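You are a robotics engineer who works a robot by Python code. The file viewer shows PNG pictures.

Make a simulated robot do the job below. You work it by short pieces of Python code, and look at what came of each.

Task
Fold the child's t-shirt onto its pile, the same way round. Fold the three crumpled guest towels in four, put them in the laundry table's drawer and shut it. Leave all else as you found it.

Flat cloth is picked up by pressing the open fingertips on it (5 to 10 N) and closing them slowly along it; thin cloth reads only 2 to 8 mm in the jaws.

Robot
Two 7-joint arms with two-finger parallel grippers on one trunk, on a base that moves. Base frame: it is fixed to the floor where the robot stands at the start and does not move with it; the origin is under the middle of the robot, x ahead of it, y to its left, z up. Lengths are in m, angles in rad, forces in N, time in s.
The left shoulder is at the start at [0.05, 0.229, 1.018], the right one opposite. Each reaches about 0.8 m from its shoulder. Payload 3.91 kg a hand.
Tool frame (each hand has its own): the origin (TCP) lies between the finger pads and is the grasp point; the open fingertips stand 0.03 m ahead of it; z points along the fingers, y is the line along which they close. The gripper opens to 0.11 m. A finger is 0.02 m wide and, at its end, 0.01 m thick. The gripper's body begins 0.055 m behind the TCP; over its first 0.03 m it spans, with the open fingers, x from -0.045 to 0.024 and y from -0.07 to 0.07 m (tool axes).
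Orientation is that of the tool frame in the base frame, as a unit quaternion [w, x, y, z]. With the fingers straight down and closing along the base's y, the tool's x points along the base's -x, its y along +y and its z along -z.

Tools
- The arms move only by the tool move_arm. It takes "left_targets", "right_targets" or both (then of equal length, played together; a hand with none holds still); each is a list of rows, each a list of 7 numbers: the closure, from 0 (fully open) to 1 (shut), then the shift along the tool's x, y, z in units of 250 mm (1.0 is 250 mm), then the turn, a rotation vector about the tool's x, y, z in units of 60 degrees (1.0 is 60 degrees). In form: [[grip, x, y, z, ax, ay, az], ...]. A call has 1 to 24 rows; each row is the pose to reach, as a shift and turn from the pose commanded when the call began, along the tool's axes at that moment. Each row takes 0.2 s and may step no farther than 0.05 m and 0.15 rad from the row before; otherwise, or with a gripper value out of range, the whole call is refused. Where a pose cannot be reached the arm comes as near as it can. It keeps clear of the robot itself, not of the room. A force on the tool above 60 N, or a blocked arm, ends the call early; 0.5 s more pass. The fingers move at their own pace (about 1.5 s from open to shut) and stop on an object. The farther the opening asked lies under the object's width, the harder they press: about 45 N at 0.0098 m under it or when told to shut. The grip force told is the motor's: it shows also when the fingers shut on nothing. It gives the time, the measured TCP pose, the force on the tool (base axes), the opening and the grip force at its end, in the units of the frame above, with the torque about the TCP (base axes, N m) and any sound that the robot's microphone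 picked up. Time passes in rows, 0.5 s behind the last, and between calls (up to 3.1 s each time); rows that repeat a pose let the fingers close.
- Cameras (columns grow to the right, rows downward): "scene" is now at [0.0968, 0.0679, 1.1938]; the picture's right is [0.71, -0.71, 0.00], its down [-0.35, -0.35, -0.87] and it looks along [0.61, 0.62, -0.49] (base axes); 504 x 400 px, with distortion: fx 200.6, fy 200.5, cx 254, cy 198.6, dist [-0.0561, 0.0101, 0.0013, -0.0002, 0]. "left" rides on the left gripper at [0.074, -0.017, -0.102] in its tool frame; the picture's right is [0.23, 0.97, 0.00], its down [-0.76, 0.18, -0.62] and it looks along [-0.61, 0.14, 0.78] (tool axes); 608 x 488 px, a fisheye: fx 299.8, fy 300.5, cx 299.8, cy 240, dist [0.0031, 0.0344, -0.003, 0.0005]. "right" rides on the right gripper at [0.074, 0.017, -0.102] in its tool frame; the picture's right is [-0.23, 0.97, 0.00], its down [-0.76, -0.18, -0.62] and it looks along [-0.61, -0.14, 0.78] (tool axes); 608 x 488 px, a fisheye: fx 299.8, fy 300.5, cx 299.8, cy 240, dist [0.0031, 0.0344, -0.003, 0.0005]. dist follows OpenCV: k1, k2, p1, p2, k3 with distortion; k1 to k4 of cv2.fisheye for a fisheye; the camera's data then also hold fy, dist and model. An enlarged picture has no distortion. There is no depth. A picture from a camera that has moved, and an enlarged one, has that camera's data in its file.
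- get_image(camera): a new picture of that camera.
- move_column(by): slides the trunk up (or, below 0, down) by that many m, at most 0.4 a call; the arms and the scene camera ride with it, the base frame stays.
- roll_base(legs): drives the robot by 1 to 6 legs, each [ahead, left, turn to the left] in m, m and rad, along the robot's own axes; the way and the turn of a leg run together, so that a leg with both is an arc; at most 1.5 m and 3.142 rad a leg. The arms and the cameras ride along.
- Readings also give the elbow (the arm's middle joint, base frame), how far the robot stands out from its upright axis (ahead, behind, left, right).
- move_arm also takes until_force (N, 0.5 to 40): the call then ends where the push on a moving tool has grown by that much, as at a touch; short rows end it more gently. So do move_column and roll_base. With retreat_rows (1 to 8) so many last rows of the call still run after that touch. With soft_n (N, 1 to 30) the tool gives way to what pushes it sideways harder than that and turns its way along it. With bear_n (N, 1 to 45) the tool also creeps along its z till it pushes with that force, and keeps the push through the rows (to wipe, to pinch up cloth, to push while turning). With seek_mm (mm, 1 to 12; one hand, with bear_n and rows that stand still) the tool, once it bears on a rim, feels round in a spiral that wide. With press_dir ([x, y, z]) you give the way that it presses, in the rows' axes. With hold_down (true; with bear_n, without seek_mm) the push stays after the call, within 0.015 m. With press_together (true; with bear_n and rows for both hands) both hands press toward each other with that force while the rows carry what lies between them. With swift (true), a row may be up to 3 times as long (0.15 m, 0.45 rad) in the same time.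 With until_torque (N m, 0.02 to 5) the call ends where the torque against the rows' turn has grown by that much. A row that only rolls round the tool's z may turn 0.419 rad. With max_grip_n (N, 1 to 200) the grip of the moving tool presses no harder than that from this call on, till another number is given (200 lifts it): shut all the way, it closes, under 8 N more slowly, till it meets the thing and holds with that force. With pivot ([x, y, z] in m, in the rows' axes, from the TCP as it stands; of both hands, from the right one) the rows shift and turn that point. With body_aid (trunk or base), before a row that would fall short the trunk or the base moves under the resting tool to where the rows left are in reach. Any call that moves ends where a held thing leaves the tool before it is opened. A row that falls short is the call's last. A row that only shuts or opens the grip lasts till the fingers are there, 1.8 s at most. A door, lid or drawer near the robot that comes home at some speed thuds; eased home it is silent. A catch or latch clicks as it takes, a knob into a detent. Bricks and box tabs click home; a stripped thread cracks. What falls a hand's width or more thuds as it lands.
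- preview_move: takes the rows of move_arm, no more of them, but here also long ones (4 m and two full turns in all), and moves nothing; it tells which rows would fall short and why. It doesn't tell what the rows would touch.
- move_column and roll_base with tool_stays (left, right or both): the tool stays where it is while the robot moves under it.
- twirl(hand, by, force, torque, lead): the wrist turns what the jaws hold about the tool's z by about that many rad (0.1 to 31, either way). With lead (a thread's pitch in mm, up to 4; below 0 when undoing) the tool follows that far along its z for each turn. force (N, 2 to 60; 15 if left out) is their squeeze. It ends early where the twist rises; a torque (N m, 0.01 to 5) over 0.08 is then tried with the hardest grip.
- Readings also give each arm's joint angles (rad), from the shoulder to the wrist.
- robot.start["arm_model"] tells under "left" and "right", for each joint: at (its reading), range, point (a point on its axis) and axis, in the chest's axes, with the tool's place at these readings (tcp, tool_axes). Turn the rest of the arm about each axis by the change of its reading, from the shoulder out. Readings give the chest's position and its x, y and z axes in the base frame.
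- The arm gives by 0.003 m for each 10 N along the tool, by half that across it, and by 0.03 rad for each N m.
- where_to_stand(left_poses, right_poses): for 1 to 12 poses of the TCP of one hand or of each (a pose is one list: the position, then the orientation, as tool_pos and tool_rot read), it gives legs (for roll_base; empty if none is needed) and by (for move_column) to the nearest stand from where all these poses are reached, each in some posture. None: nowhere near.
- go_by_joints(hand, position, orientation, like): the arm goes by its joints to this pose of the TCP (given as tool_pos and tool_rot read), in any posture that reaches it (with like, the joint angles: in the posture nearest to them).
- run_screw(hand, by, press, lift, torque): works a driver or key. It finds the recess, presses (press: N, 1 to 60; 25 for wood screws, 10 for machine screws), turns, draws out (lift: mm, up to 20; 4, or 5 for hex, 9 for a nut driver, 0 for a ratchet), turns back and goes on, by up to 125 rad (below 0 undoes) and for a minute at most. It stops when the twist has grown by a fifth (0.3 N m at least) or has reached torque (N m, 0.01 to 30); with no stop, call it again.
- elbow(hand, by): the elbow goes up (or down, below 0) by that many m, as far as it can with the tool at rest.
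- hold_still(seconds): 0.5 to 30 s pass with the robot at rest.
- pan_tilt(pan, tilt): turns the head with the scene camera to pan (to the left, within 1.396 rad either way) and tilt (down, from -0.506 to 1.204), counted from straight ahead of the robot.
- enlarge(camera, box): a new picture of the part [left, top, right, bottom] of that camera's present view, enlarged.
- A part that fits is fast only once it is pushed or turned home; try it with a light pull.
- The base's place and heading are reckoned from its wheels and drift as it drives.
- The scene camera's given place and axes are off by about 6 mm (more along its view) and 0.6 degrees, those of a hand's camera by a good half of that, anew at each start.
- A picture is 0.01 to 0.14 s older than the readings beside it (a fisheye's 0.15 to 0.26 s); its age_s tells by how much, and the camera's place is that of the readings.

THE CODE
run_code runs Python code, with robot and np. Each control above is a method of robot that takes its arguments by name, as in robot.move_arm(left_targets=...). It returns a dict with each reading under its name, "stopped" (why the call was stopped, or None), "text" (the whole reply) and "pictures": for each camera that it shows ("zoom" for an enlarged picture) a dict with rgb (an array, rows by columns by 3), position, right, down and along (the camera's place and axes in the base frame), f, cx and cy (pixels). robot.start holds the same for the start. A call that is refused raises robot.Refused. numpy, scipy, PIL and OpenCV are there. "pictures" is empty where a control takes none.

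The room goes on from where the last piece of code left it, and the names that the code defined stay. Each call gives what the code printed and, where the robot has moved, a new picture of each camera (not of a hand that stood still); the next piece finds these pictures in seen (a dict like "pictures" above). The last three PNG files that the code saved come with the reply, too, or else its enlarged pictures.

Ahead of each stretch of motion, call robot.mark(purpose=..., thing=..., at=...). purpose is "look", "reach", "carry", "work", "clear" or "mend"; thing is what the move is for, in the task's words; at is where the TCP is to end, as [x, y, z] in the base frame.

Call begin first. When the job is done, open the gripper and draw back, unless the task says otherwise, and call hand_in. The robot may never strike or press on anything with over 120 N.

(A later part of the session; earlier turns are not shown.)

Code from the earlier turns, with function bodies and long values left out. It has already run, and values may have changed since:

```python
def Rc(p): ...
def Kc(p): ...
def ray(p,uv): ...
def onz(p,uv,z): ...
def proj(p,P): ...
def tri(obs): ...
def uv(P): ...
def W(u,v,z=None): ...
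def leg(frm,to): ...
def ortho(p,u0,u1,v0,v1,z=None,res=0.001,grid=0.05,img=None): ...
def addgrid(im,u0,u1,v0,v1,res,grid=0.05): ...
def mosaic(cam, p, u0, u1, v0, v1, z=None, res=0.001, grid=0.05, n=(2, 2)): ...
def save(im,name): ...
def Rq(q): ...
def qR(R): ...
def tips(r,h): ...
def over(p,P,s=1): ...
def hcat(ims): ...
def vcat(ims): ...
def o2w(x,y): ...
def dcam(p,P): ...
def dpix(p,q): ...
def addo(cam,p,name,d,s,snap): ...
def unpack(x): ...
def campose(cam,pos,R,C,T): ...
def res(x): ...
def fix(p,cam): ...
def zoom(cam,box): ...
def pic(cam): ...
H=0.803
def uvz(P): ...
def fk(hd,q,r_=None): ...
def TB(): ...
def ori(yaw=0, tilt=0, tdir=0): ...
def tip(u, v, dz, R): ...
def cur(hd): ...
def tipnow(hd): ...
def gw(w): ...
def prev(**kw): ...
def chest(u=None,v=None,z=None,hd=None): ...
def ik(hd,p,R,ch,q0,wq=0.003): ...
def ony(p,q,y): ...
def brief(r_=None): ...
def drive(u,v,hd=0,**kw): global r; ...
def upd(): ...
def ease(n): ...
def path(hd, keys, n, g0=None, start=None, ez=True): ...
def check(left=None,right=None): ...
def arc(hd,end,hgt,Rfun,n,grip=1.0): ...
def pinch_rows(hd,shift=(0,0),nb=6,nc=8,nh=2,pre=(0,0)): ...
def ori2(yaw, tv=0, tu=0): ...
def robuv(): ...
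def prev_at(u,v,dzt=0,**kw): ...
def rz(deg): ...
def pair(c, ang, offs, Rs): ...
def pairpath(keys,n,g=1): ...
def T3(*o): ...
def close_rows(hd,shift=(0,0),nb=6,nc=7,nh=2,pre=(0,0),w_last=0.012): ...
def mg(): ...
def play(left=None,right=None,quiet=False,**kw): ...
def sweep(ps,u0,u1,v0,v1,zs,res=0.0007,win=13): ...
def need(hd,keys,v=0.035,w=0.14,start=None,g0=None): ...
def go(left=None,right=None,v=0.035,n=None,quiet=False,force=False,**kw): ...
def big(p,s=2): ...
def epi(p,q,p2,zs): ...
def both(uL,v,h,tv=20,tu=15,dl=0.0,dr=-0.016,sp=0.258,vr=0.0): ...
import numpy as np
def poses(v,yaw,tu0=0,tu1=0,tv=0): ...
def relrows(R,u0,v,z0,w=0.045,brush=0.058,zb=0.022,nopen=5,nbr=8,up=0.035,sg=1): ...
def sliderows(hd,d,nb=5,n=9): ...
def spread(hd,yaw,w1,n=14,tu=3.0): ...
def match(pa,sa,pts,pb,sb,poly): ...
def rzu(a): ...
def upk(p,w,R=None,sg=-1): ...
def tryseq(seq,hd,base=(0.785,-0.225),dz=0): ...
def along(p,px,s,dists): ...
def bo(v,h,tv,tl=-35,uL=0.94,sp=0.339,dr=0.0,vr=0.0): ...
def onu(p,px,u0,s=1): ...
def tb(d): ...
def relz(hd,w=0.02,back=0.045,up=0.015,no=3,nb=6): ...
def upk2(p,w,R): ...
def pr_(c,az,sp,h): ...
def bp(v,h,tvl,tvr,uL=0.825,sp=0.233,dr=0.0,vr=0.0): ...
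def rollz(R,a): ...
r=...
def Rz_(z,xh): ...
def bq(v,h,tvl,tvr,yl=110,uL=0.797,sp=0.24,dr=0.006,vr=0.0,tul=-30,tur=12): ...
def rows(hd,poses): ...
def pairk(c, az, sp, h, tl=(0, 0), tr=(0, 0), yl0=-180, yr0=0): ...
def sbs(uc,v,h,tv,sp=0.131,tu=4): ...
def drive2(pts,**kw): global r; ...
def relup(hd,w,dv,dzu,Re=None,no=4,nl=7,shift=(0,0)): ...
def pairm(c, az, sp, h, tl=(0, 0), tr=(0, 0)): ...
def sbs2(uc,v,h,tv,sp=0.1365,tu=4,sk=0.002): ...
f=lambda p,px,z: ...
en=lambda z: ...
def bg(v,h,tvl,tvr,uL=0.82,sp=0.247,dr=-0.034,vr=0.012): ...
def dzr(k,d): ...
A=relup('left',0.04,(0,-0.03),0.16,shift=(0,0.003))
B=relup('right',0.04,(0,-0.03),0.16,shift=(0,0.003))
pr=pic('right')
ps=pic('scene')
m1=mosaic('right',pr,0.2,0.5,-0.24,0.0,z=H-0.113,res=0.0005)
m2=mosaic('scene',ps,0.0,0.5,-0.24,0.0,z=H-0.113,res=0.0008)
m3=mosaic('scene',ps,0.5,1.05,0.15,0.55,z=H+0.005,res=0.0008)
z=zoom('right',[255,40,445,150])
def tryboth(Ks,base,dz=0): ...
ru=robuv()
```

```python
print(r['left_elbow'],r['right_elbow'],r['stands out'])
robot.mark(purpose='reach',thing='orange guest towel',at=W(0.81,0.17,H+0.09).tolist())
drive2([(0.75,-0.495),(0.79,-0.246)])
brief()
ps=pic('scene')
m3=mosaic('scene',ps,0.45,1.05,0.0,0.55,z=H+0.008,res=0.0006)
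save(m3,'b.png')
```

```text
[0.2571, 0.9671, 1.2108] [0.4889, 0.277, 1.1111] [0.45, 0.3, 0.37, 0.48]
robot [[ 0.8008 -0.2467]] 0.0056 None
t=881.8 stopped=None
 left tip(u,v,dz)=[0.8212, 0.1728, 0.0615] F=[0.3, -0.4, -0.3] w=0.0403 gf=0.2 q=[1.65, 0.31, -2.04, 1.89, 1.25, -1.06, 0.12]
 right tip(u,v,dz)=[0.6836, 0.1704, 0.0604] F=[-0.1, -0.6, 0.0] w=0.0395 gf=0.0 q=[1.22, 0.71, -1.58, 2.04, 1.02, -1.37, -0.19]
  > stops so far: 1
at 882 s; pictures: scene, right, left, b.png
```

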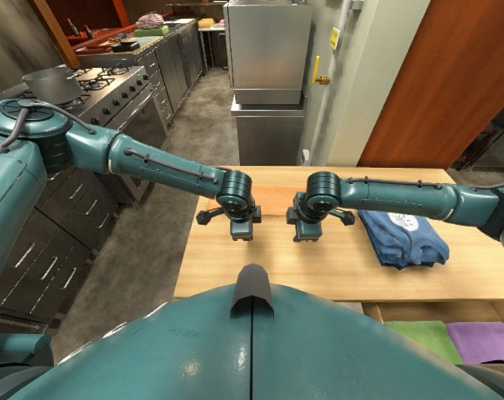

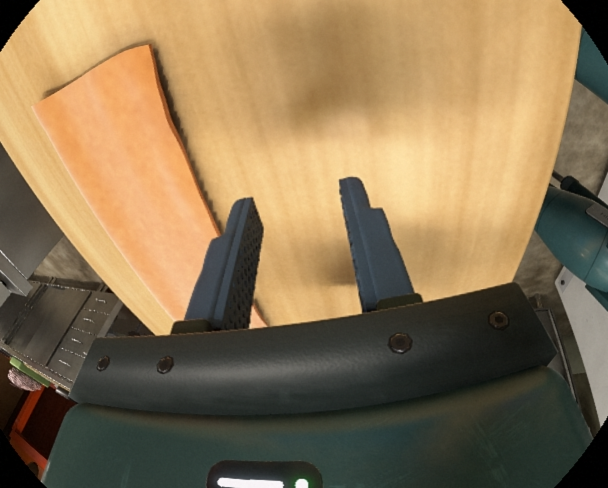

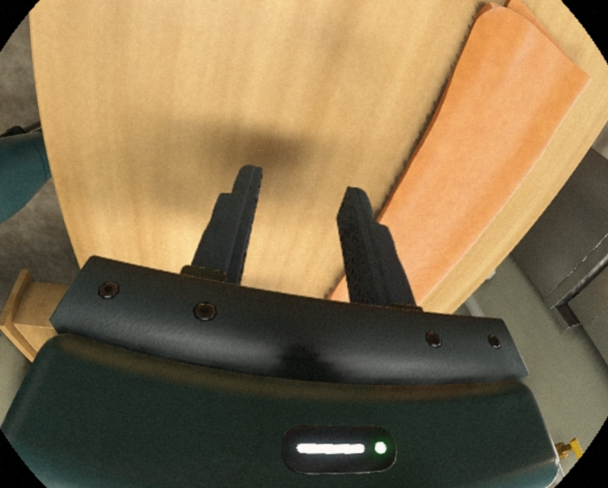

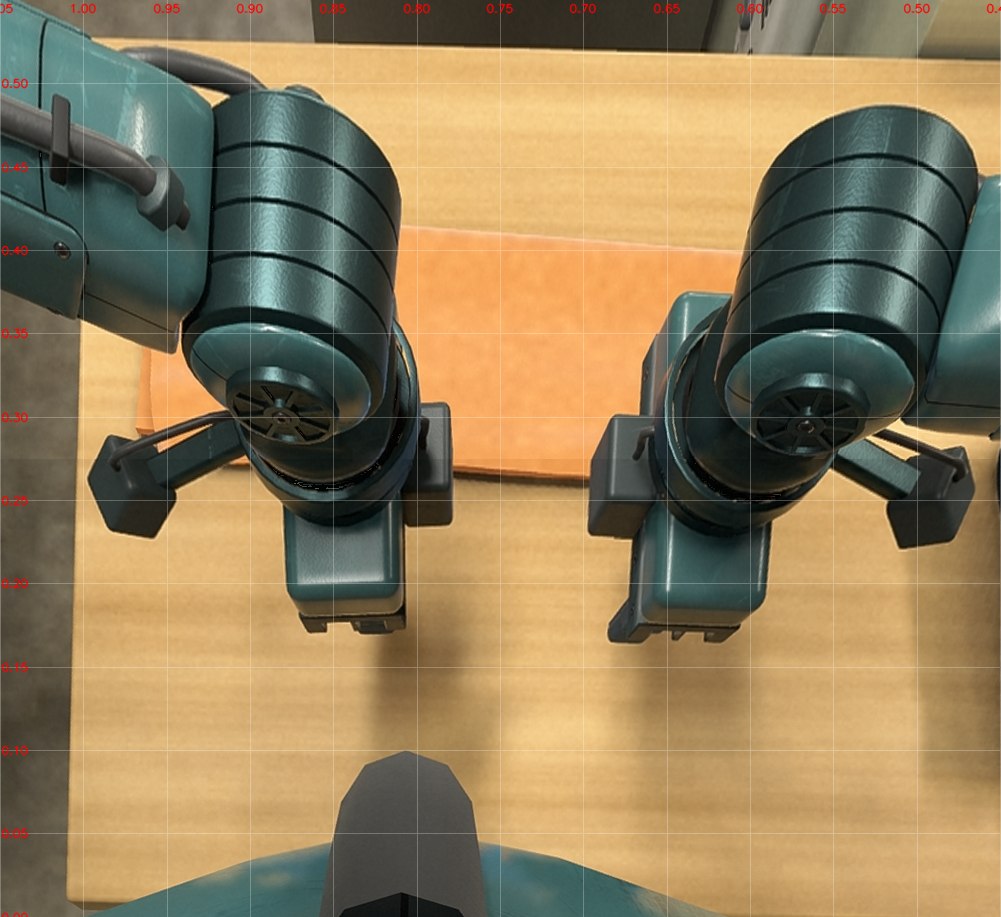

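```python
pl=pic('left');pr=pic('right')
m1=mosaic('left',pl,0.75,1.03,0.2,0.48,z=H+0.006,res=0.0005)
m2=mosaic('right',pr,0.52,0.8,0.2,0.48,z=H+0.006,res=0.0005)
save(hcat([m1,m2]),'a.png')
```

```text
at 882 s; pictures: a.png
```

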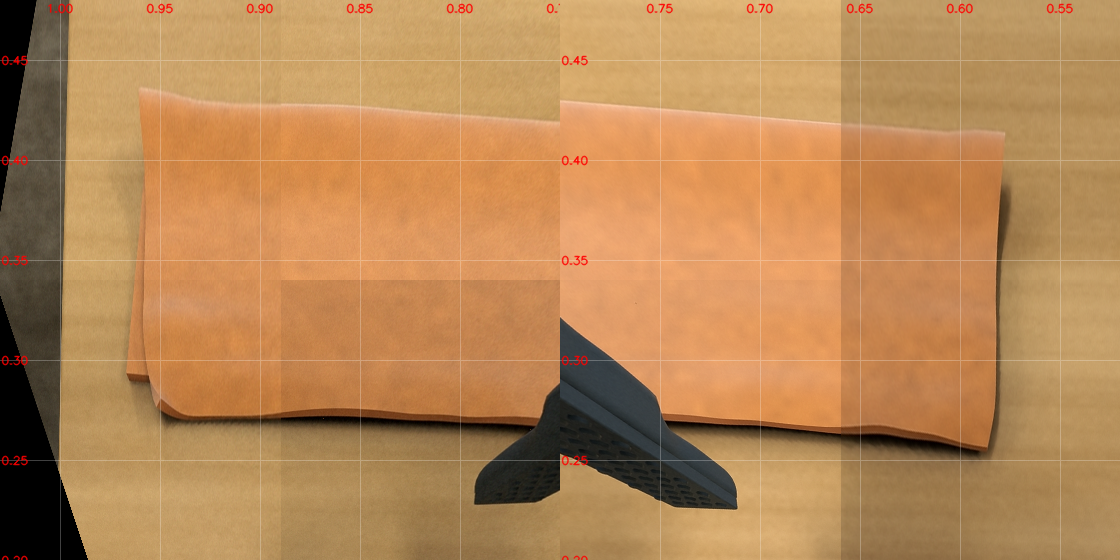

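```python
g=gw(0.07)
KL=[((0.85,0.30,0.06),ori2(-90,3,0),g),((0.86,0.348,0.022),ori2(-90,0,0),g)]
KR=[((0.682,0.29,0.06),ori2(90,3,0),g),((0.68,0.338,0.022),ori2(90,0,0),g)]
A=path('left',KL,8);B=path('right',KR,8)
if check(A,B):
    robot.mark(purpose='reach',thing='orange guest towel',at=A[-1][0].tolist())
    play(A,B)
```

```text
every row is in reach
t=883.9 stopped=None
 left tip(u,v,dz)=[0.8605, 0.3479, 0.022] F=[0.0, -0.4, 0.0] w=0.0693 gf=0.0 q=[1.4, 0.02, -1.9, 0.67, 1.73, -1.24, -0.92]
 right tip(u,v,dz)=[0.68, 0.3377, 0.0222] F=[-0.1, -0.1, 0.3] w=0.0693 gf=0.1 q=[1.26, 0.26, -1.5, 0.92, 1.34, -1.38, -0.89]
  > left joints allow a turn about the tool's z of: [2.094, -4.014]
  > right joints allow a turn about the tool's z of: [4.014, -2.094]
  > stops so far: 1
at 884 s; pictures: scene, right, left
```

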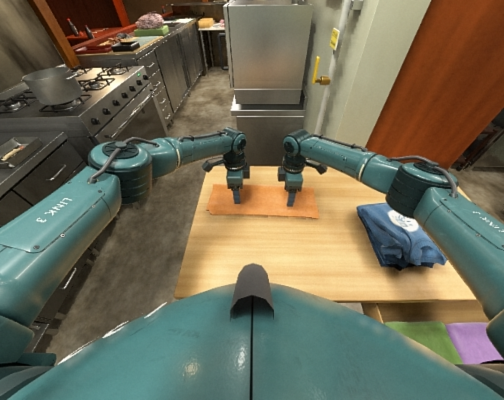

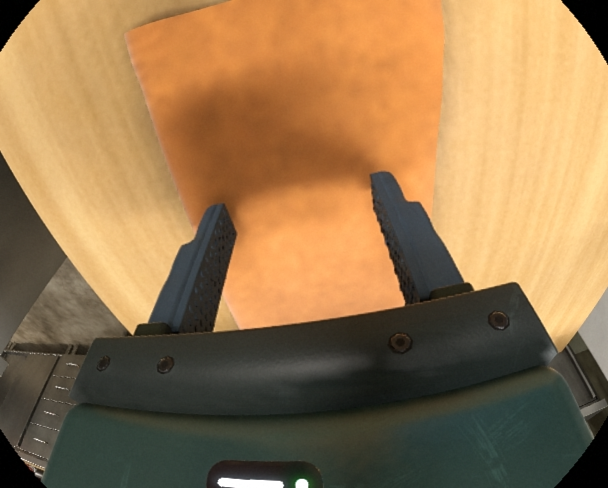

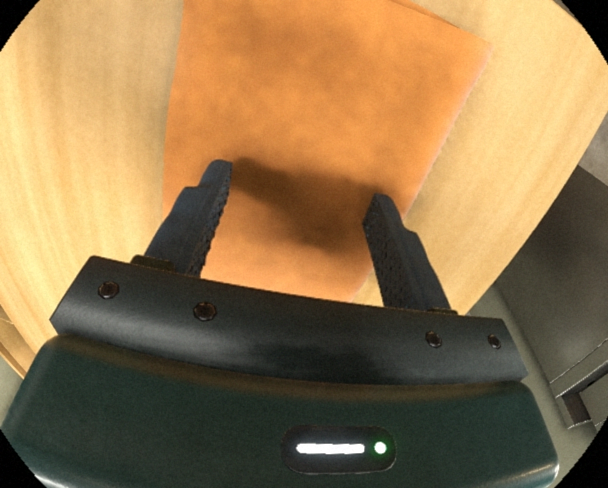

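```python
A=sliderows('left',(-0.058,-0.175),nb=6,n=14);B=sliderows('right',(-0.058,-0.165),nb=6,n=14)
if check(A,B):
    robot.mark(purpose='work',thing='orange guest towel',at=(A[-1][0]-[0,0,0.018]).tolist())
    play(A,B,bear_n=3)
```

```text
every row is in reach
t=888.4 stopped=None
 left tip(u,v,dz)=[0.8024, 0.1745, 0.0051] F=[0.9, 0.2, 3.0] w=0.0693 gf=1.0 q=[1.45, 0.19, -1.97, 1.55, 1.44, -1.15, -0.15]
 right tip(u,v,dz)=[0.6221, 0.1732, 0.0063] F=[0.6, 0.7, 2.8] w=0.0693 gf=0.6 q=[1.11, 0.76, -1.53, 1.82, 1.17, -1.38, -0.48]
  > left joints allow a turn about the tool's z of: [2.793, -3.142]
  > right joints allow a turn about the tool's z of: [4.014, -2.618]
  > stops so far: 1
at 888 s; pictures: scene, right, left
```

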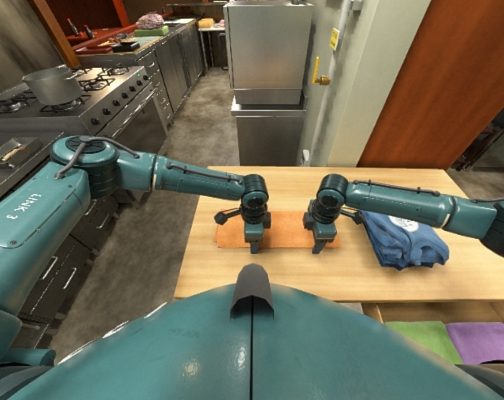

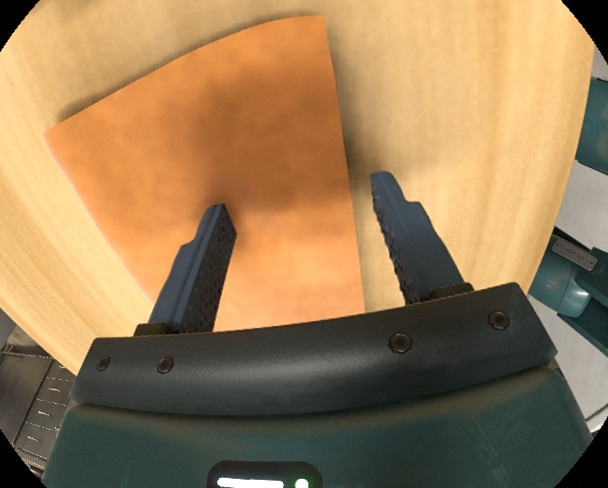

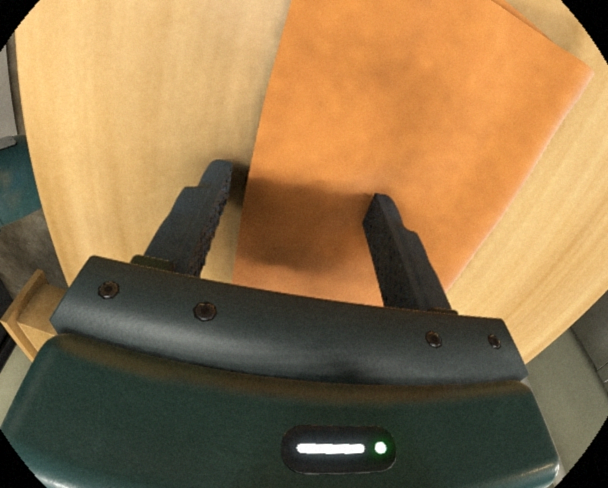

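```python
pl=pic('left');pr=pic('right');ps=pic('scene')
m1=mosaic('left',pl,0.72,1.0,0.1,0.36,z=H+0.006,res=0.0005)
m2=mosaic('right',pr,0.46,0.74,0.1,0.36,z=H+0.006,res=0.0005)
save(hcat([m1,m2]),'a.png')
m3=mosaic('scene',ps,0.45,1.0,0.05,0.36,z=H+0.008,res=0.0005)
save(m3,'b.png')
```

```text
at 888 s; pictures: a.png, b.png
```

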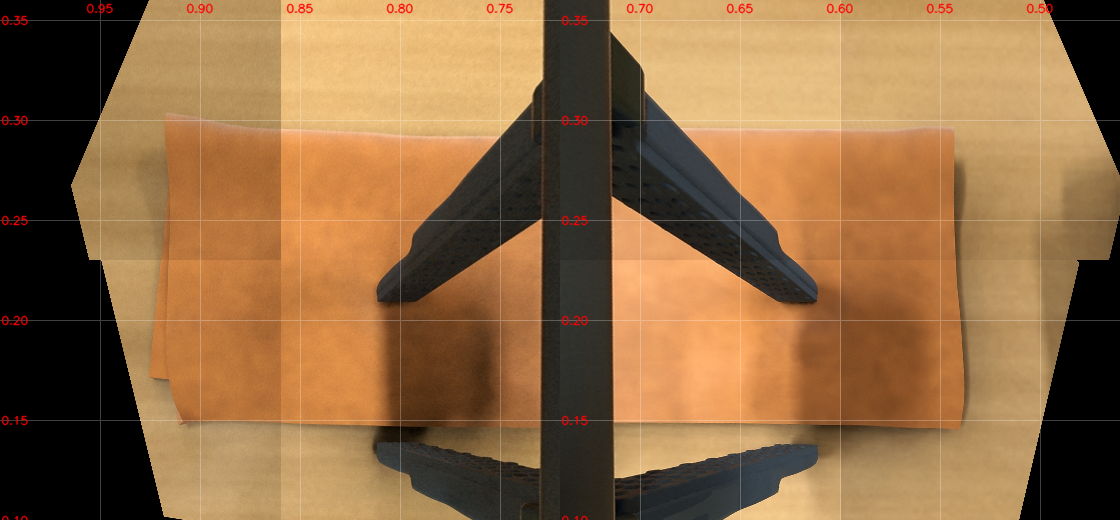

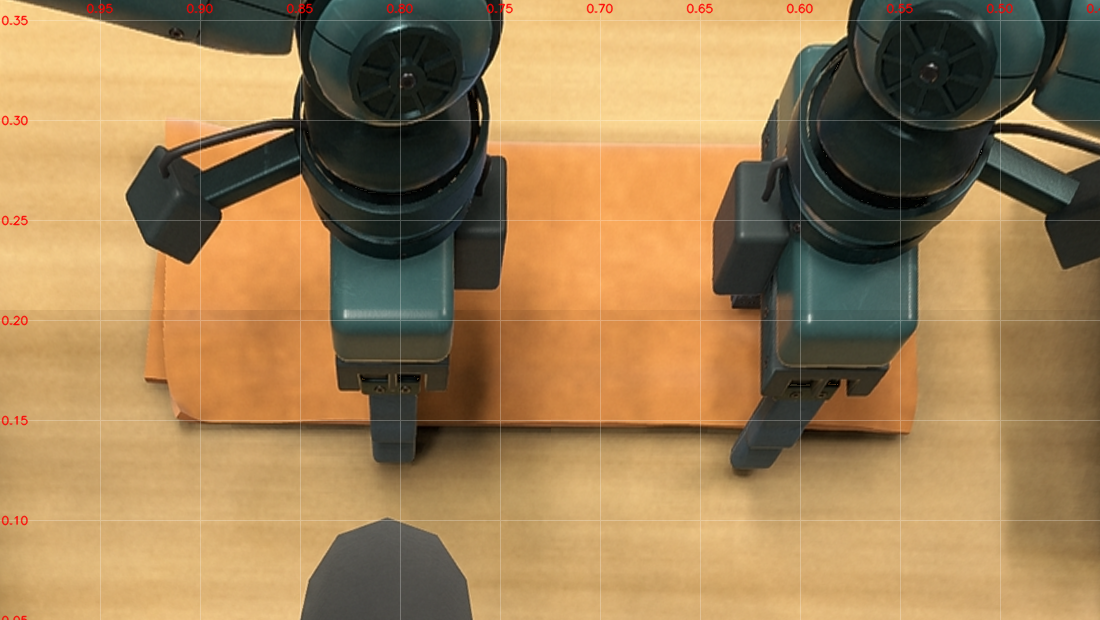

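```python
ru=robuv();print(ru,r['trunk travel left (down, up)'])
for sp,ln in [(0.085,4),(0.085,6),(0.085,8),(0.085,10),(0.08,8),(0.08,10),(0.08,12),(0.075,12)]:
    c=(0.73,0.229)
    Ks=[pairk((0.715,0.18),88,0.18,0.05),pairk((0.72,0.2),60,0.17,0.06,(-3,-3),(3,3)),pairk((0.725,0.22),30,0.14,0.06,(-ln,-2),(ln,2)),pairk(c,0,sp+0.015,0.04,(-ln,0),(ln,0),yl0=-179.9),pairk(c,0,sp,0.0,(-ln,0),(ln,0),yl0=-179.9),pairk(c,0,sp,0.2,(-ln,0),(ln,0),yl0=-179.9)]
    print(sp,ln,tryboth(Ks,ru))
```

```text
[ 0.8009 -0.2461] [-0.416, 0.087]
0.085 4 every row is in reach
0.085 6 every row is in reach
0.085 8 every row is in reach
0.085 10 every row is in reach
0.08 8 every row is in reach
0.08 10 every row is in reach
0.08 12 left hand would fall short: row 4, 5 (row 4: joint 2 at its end (1 is at the shoulder); short by 0.004 m and 0.052 rad; another posture of the arm reaches the last pose; with body_aid the robot looks for a place from which the rows are in reach)
0.075 12 left hand would fall short: row 5 (row 5: joint 2 at its end (1 is at the shoulder); short by 0.029 m and 0.0 rad; another posture of the arm reaches the last pose; with body_aid the robot looks for a place from which the rows are in reach)
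at 888 s; pictures: scene
```

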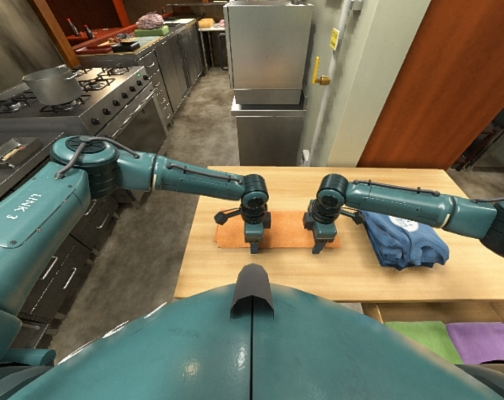

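```python
c=(0.735,0.233);sp=0.083;ln=7;g=gw(0.058)
def wg(k,g): return tuple((x[0],x[1],g) for x in k)
Ks=[wg(pairk((0.713,0.176),88,0.18,0.04),gw(0.068)),wg(pairk((0.72,0.2),60,0.165,0.055,(-3,-3),(3,3)),g),wg(pairk((0.728,0.222),28,0.125,0.05,(-ln,-2),(ln,2)),g),wg(pairk(c,0,sp,0.02,(-ln,0),(ln,0),yl0=-179.9),g)]
n=max(need('left',[k[0] for k in Ks]),need('right',[k[1] for k in Ks]));print(n)
A=path('left',[k[0] for k in Ks],n);B=path('right',[k[1] for k in Ks],n)
if n<=24 and check(A,B):
    robot.mark(purpose='reach',thing='orange guest towel',at=A[-1][0].tolist())
    play(A,B)
```

```text
15
every row is in reach
t=891.9 stopped=None
 left tip(u,v,dz)=[0.7349, 0.2736, 0.0176] F=[0.0, -0.5, 0.2] w=0.0574 gf=0.1 q=[1.33, -0.25, -1.77, 0.55, 1.66, -1.39, -2.35]
 right tip(u,v,dz)=[0.7344, 0.1911, 0.0189] F=[-0.3, -0.4, 0.1] w=0.0574 gf=0.1 q=[0.99, 0.44, -1.36, 1.74, 0.95, -1.56, 1.23]
  > left joints allow a turn about the tool's z of: [0.524, -5.236]
  > right joints allow a turn about the tool's z of: [2.443, -4.363]
  > stops so far: 1
at 892 s; pictures: scene, right, left
```

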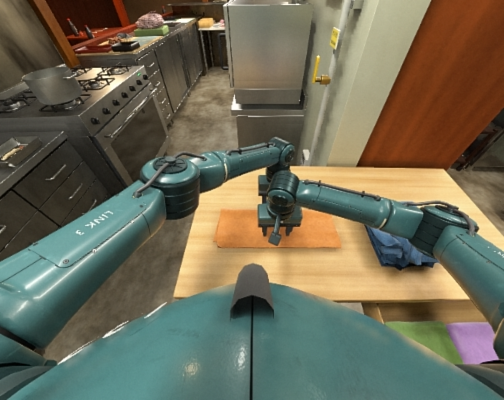

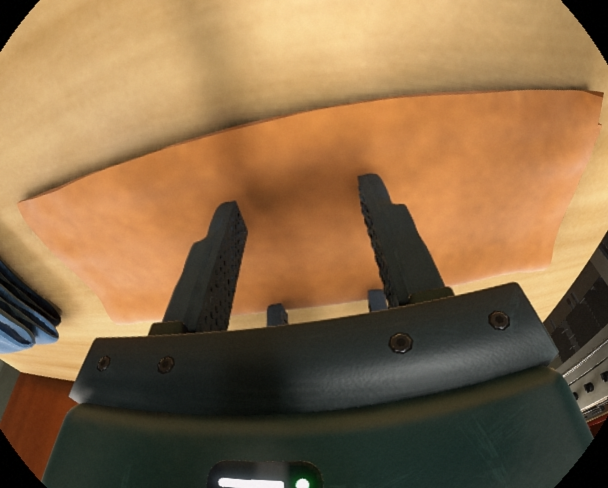

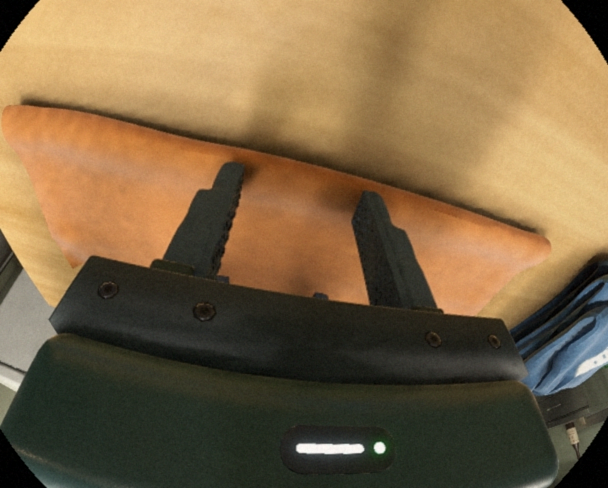

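```python
pl=pic('left');pr=pic('right')
m1=mosaic('left',pl,0.5,0.96,0.12,0.33,z=H+0.008,res=0.0004,n=(3,1))
m2=mosaic('right',pr,0.5,0.96,0.12,0.33,z=H+0.006,res=0.0004,n=(3,1))
save(np.vstack([m1,m2]),'a.png')
```

```text
at 892 s; pictures: a.png
```

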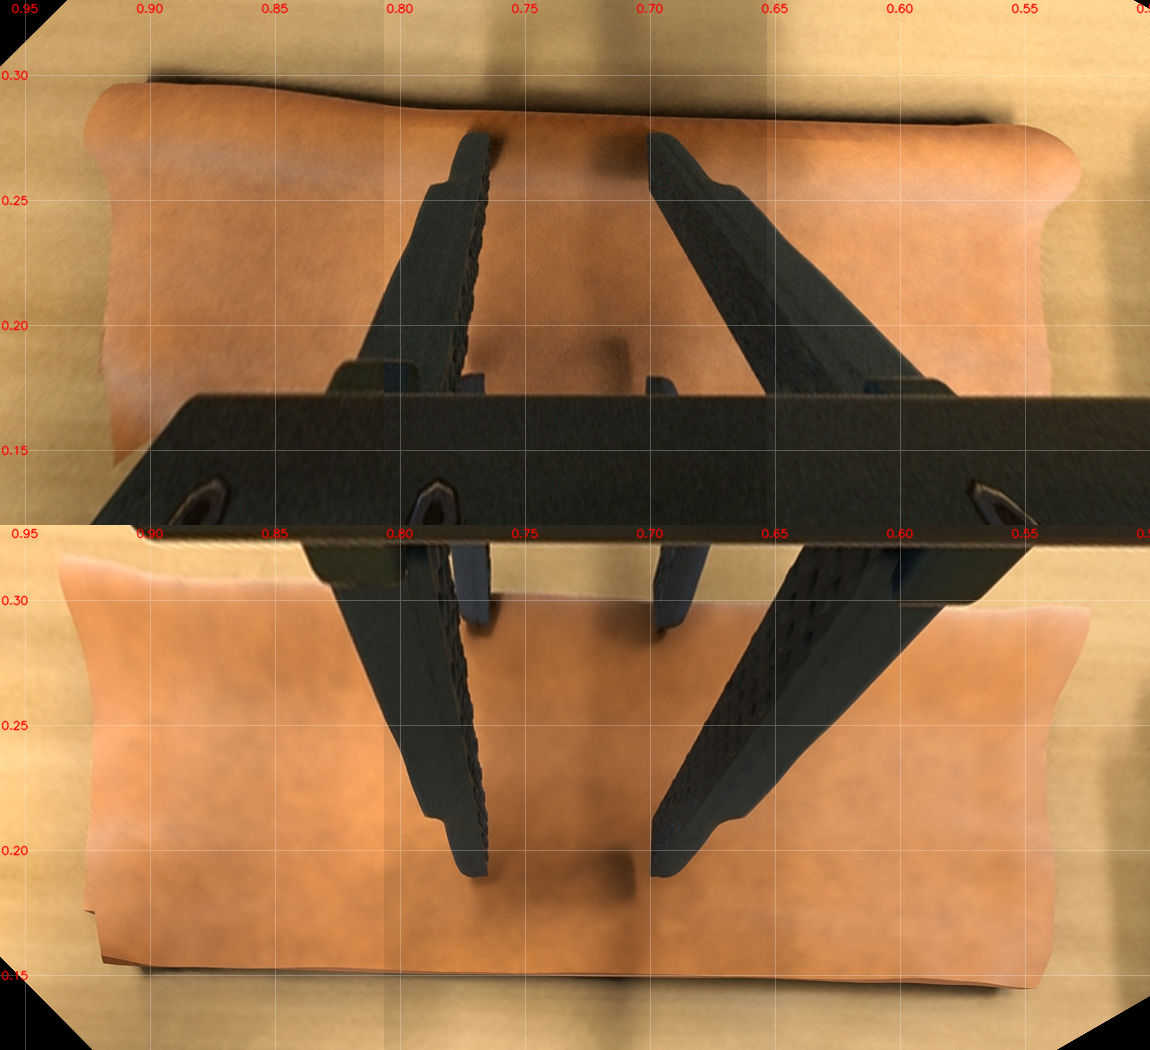

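```python
A=close_rows('left',nb=9,nc=11,nh=2,pre=(0,-0.0052));B=close_rows('right',nb=9,nc=11,nh=2,pre=(0,-0.0005))
print(len(A))
if check(A,B):
    robot.mark(purpose='reach',thing='orange guest towel',at=(A[-1][0]-[0,0,0.014]).tolist())
    play(A,B,bear_n=8,max_grip_n=mg())
```

```text
23
every row is in reach
t=897.7 stopped=None
 left tip(u,v,dz)=[0.7347, 0.2658, 0.0049] F=[-1.4, -0.6, 8.0] w=0.0080 gf=44.0 q=[1.3, -0.24, -1.77, 0.56, 1.63, -1.37, -2.32]
 right tip(u,v,dz)=[0.7363, 0.1923, 0.0061] F=[-0.2, -0.4, 8.0] w=0.0084 gf=39.9 q=[0.97, 0.43, -1.37, 1.7, 0.92, -1.53, 1.22]
  > left joints allow a turn about the tool's z of: [0.698, -2.443]
  > right joints allow a turn about the tool's z of: [2.443, -3.316]
  > stops so far: 1
at 898 s; pictures: scene, right, left
```

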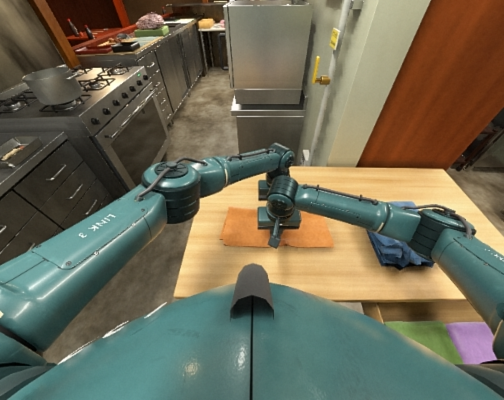

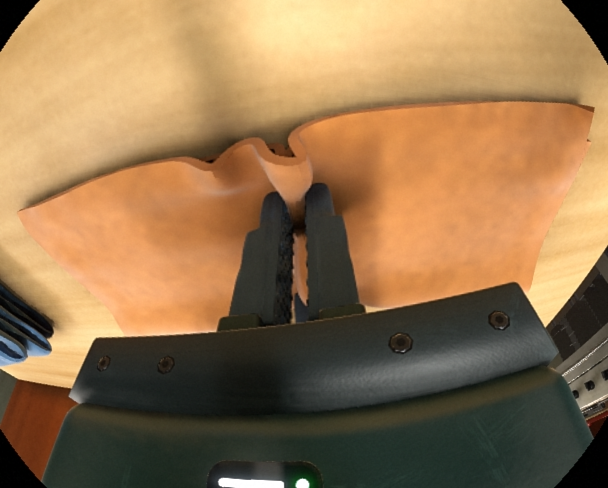

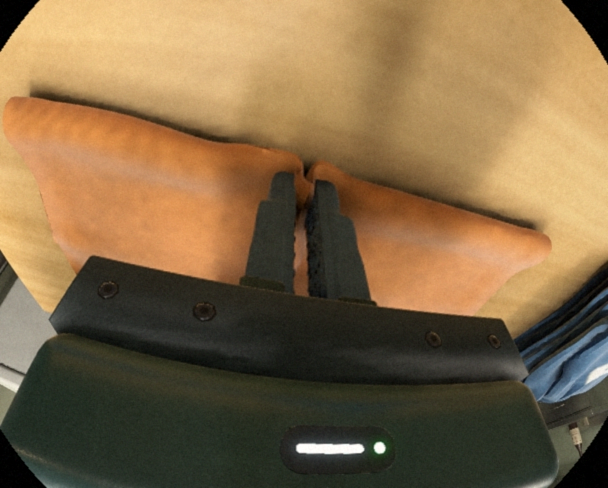

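```python
pl=pic('left');pr=pic('right')
m1=mosaic('left',pl,0.5,0.96,0.12,0.33,z=H+0.008,res=0.0004,n=(3,1))
m2=mosaic('right',pr,0.5,0.96,0.12,0.33,z=H+0.006,res=0.0004,n=(3,1))
save(np.vstack([m1,m2]),'a.png')
z=zoom('right',[220,110,360,230]);save(z['rgb'],'b.png')
```

```text
at 898 s; pictures: a.png, b.png
```

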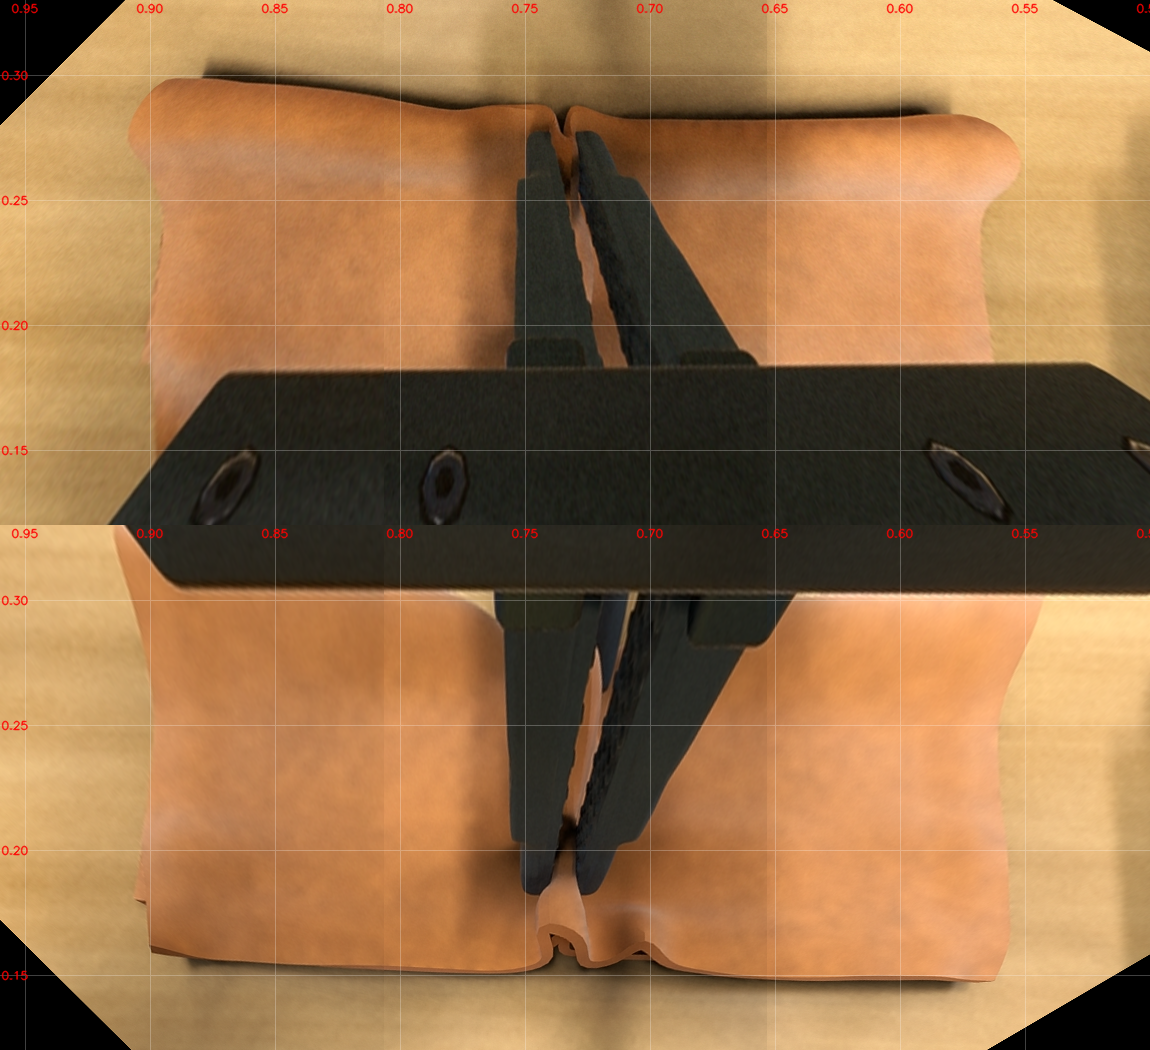

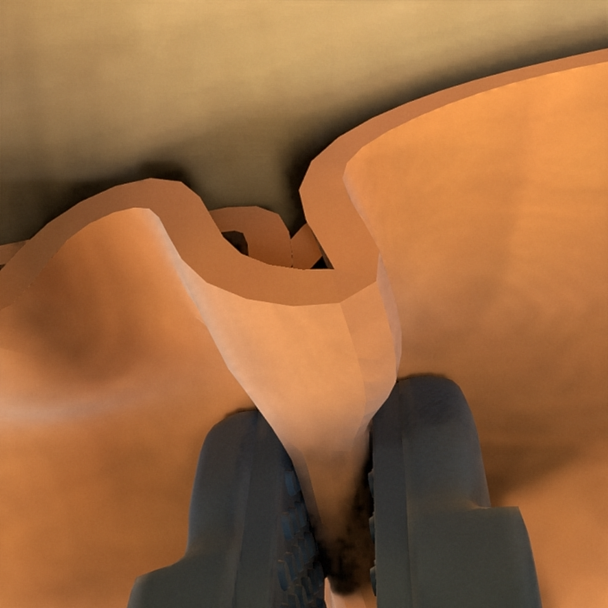

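```python
tl=tipnow('left');tr=tipnow('right');print(tl,tr)
spo=0.0755
def nf(u,v,h,tu=0,sp=None,ln=7):
    return pairk((u,v),0,spo if sp is None else sp,h,(-ln,tu),(ln,tu),yl0=-179.9)
vc=-0.102
SW=[nf(0.545,vc,0.15,0),nf(0.545,vc,0.085,5),nf(0.465,vc,0.065,12),nf(0.39,vc,0.02,12),nf(0.32,vc,-0.025,8),nf(0.285,vc,-0.055,3),nf(0.268,vc,-0.075,0)]
for base in [(0.40,-0.50),(0.44,-0.50),(0.48,-0.50),(0.44,-0.47)]:
    print(base,tryboth([nf(base[0]+0.02,base[1]+0.43,0.2)]+SW,base))
```

```text
[0.7347 0.2658 0.0049] [0.7363 0.1923 0.0061]
(0.4, -0.5) every row is in reach
(0.44, -0.5) left hand would fall short: row 7, 8 (row 7: joint 2 at its end (1 is at the shoulder); short by 0.039 m and 0.07 rad; the last pose is in reach with the trunk moved by -0.25 m; with body_aid the robot looks for a place from which the rows are in reach)
(0.48, -0.5) left hand would fall short: row 6, 7, 8 (row 6: joint 2 at its end (1 is at the shoulder); short by 0.042 m and 0.035 rad; no clear posture reaches the last pose from here; it does with the base 0.0 m ahead and -0.2 to the left and the trunk moved by -0.3; with body_aid the robot looks for a place from which the rows are in reach)
(0.44, -0.47) left hand would fall short: row 7, 8 (row 7: joint 2 at its end (1 is at the shoulder); short by 0.01 m and 0.017 rad; the last pose is in reach with the trunk moved by -0.35 m; with body_aid the robot looks for a place from which the rows are in reach)
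at 898 s; pictures: scene
```

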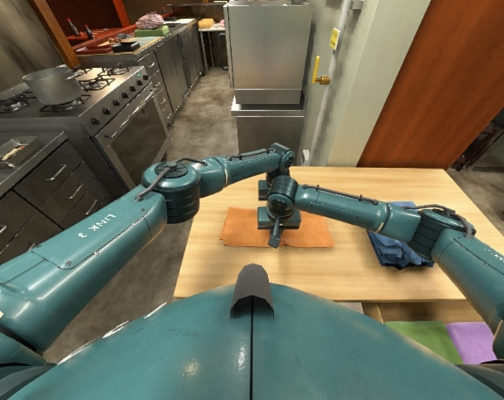

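```python
for base in [(0.37,-0.495),(0.385,-0.495)]:
    print(base,tryboth([nf(base[0]+0.02,base[1]+0.43,0.2)]+SW,base))
Ks=[nf(0.7355,0.229,0.06,sp=0.0745),nf(0.74,0.222,0.15),nf(0.80,0.165,0.215)]
robot.mark(purpose='carry',thing='orange guest towel',at=tip(*Ks[-1][0][0],Ks[-1][0][1]).tolist())
go(left=[k[0] for k in Ks],right=[k[1] for k in Ks],n=14)
```

```text
(0.37, -0.495) every row is in reach
(0.385, -0.495) every row is in reach
t=901.1 stopped=None
 left tip(u,v,dz)=[0.8008, 0.2031, 0.2106] F=[0.1, -0.6, -0.2] w=0.0080 gf=43.9 q=[1.68, 0.22, -1.6, 1.45, 1.79, -1.61, -1.91]
 right tip(u,v,dz)=[0.799, 0.1295, 0.2102] F=[0.3, -0.2, -0.2] w=0.0084 gf=39.6 q=[1.54, 0.28, -1.42, 1.94, 1.47, -1.72, 1.64]
  > left joints allow a turn about the tool's z of: [1.047, -2.443]
  > right joints allow a turn about the tool's z of: [1.396, -2.967]
  > stops so far: 1
at 901 s; pictures: scene, right, left
```

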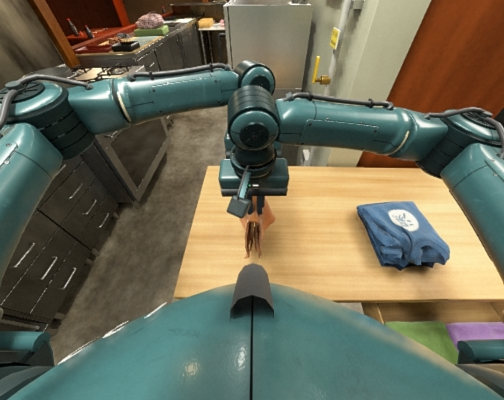

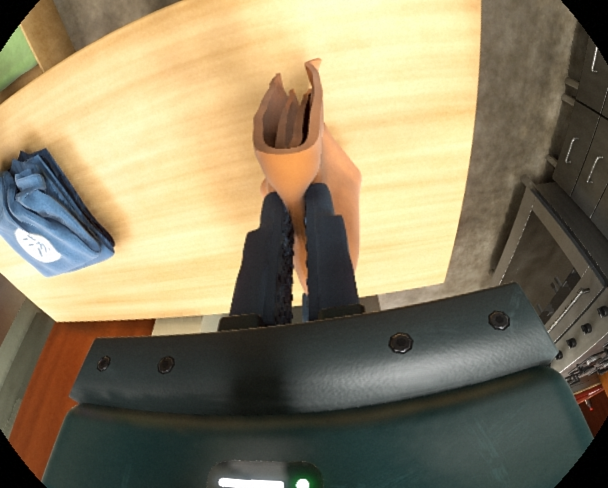

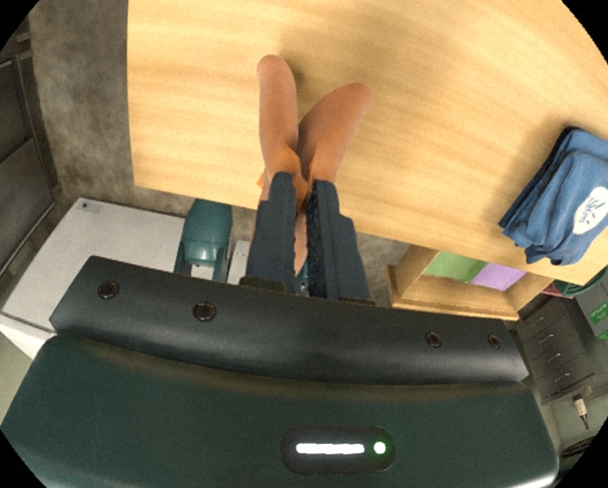

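```python
z1=zoom('right',[210,40,390,220]);z2=zoom('left',[225,40,405,220]);z3=zoom('scene',[220,190,290,270])
save(hcat([z1['rgb'],z2['rgb']]),'a.png');save(z3['rgb'],'b.png')
pl=pic('left');pr=pic('right')
for p_,hd,pxs in[(pl,'left',[(270,57),(365,87)]),(pr,'right',[(316,60),(278,74),(292,90)])]:
  for px in pxs:
    A_=along(p_,px,1,np.arange(0.2,0.36,0.005));d=np.abs(A_[:,2]-(0.21-0.168))
    print(hd,px,np.round(A_[d.argmin()],3))
```

```text
left (270, 57) [0.839 0.228 0.042]
left (365, 87) [0.745 0.221 0.041]
right (316, 60) [0.826 0.098 0.044]
right (278, 74) [0.789 0.104 0.042]
right (292, 90) [0.798 0.122 0.041]
at 905 s; pictures: a.png, b.png
```

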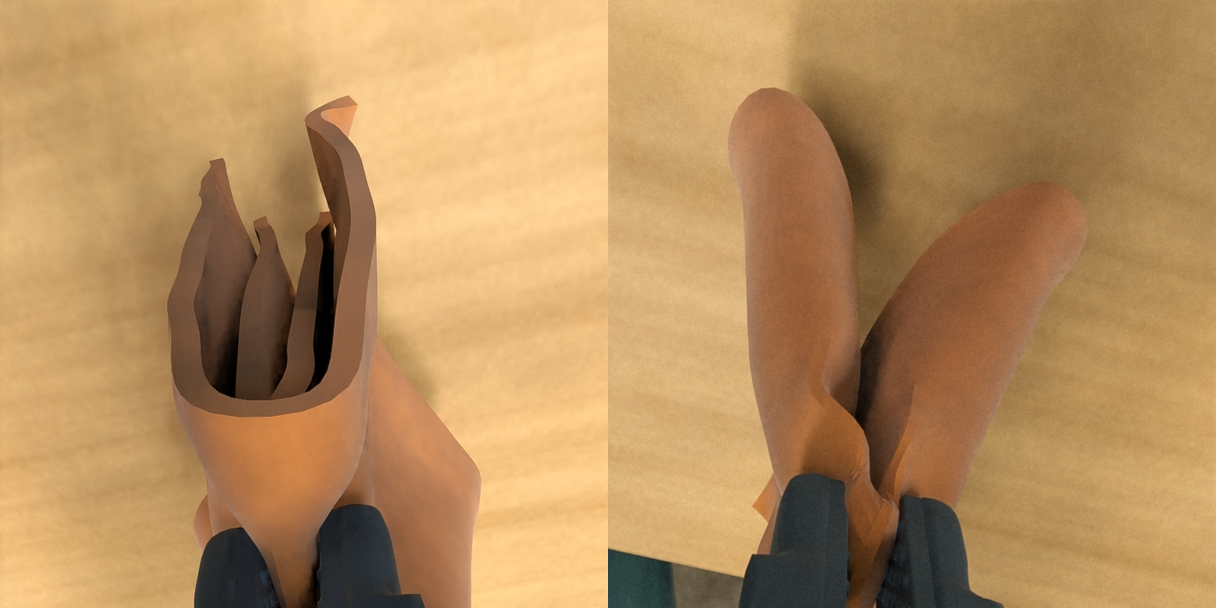

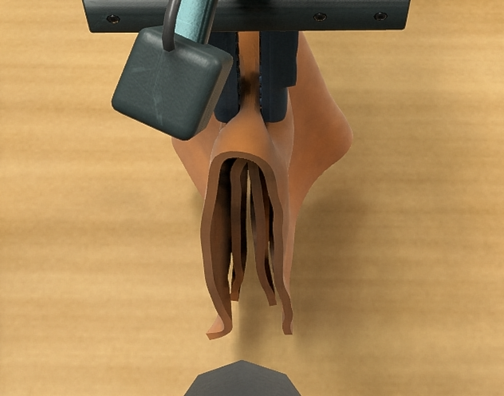

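```python
ru=robuv()
Ks=[nf(ru[0]+0.17,ru[1]+0.393,0.205)]
robot.mark(purpose='carry',thing='orange guest towel',at=W(0.55,-0.065,H+0.235).tolist())
ok=go(left=[k[0] for k in Ks],right=[k[1] for k in Ks],n=8,quiet=True)
if ok:
    drive2([(0.75,-0.495),(0.385,-0.495)])
brief()
ps=pic('scene');pr=pic('right');pl=pic('left')
m2=mosaic('scene',ps,0.0,0.65,-0.26,0.15,z=H-0.0485,res=0.0007)
save(m2,'a.png')
```

```text
robot [[ 0.3833 -0.4988]] 0.0016 None
t=912.8 stopped=None
 left tip(u,v,dz)=[0.5523, -0.0683, 0.2053] F=[-0.7, -0.5, -0.6] w=0.0080 gf=44.0 q=[1.68, 0.74, -1.61, 1.8, 1.76, -1.64, -2.08]
 right tip(u,v,dz)=[0.5526, -0.1447, 0.2046] F=[0.4, 0.3, 0.1] w=0.0084 gf=39.2 q=[1.55, -0.27, -1.46, 1.42, 1.42, -1.7, 1.68]
  > stops so far: 1
at 913 s; pictures: scene, right, left, a.png
```

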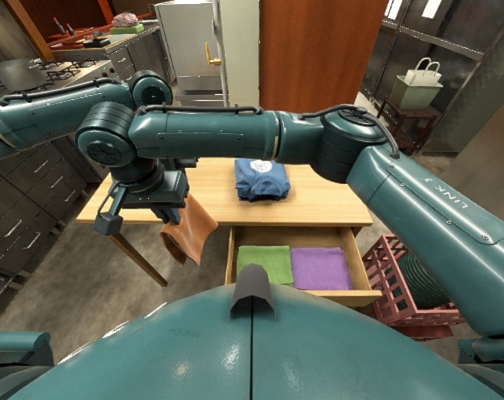

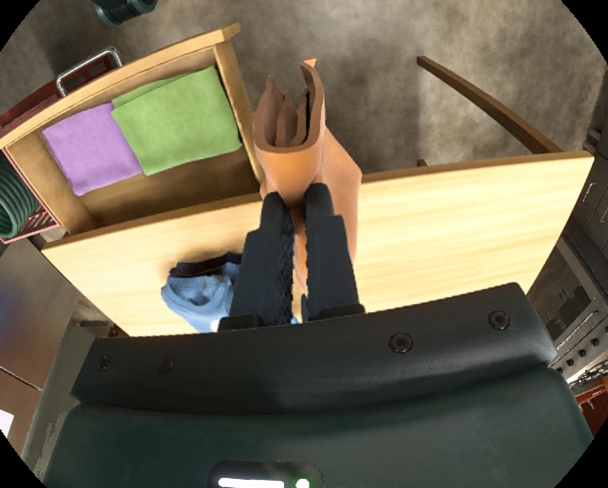

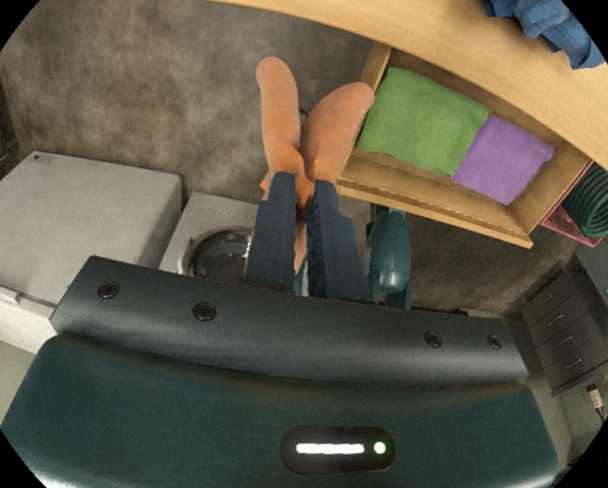

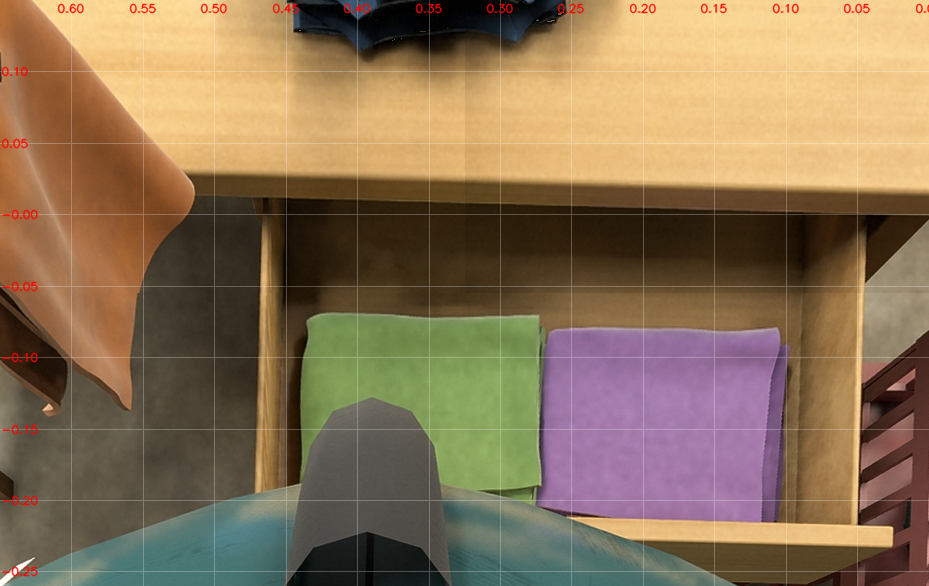

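```python
m1=mosaic('right',pr,0.2,0.52,-0.25,0.02,z=H-0.113,res=0.0006)
m2=mosaic('right',pr,0.2,0.52,-0.25,0.02,z=H-0.0485,res=0.0006)
m3=mosaic('left',pl,0.2,0.52,-0.25,0.02,z=H-0.0485,res=0.0006)
m4=mosaic('left',pl,0.2,0.52,-0.1,0.17,z=H+0.0,res=0.0006)
save(np.vstack([hcat([m1,m2]),hcat([m3,m4])]),'a.png')
```

```text
at 917 s; pictures: a.png
```

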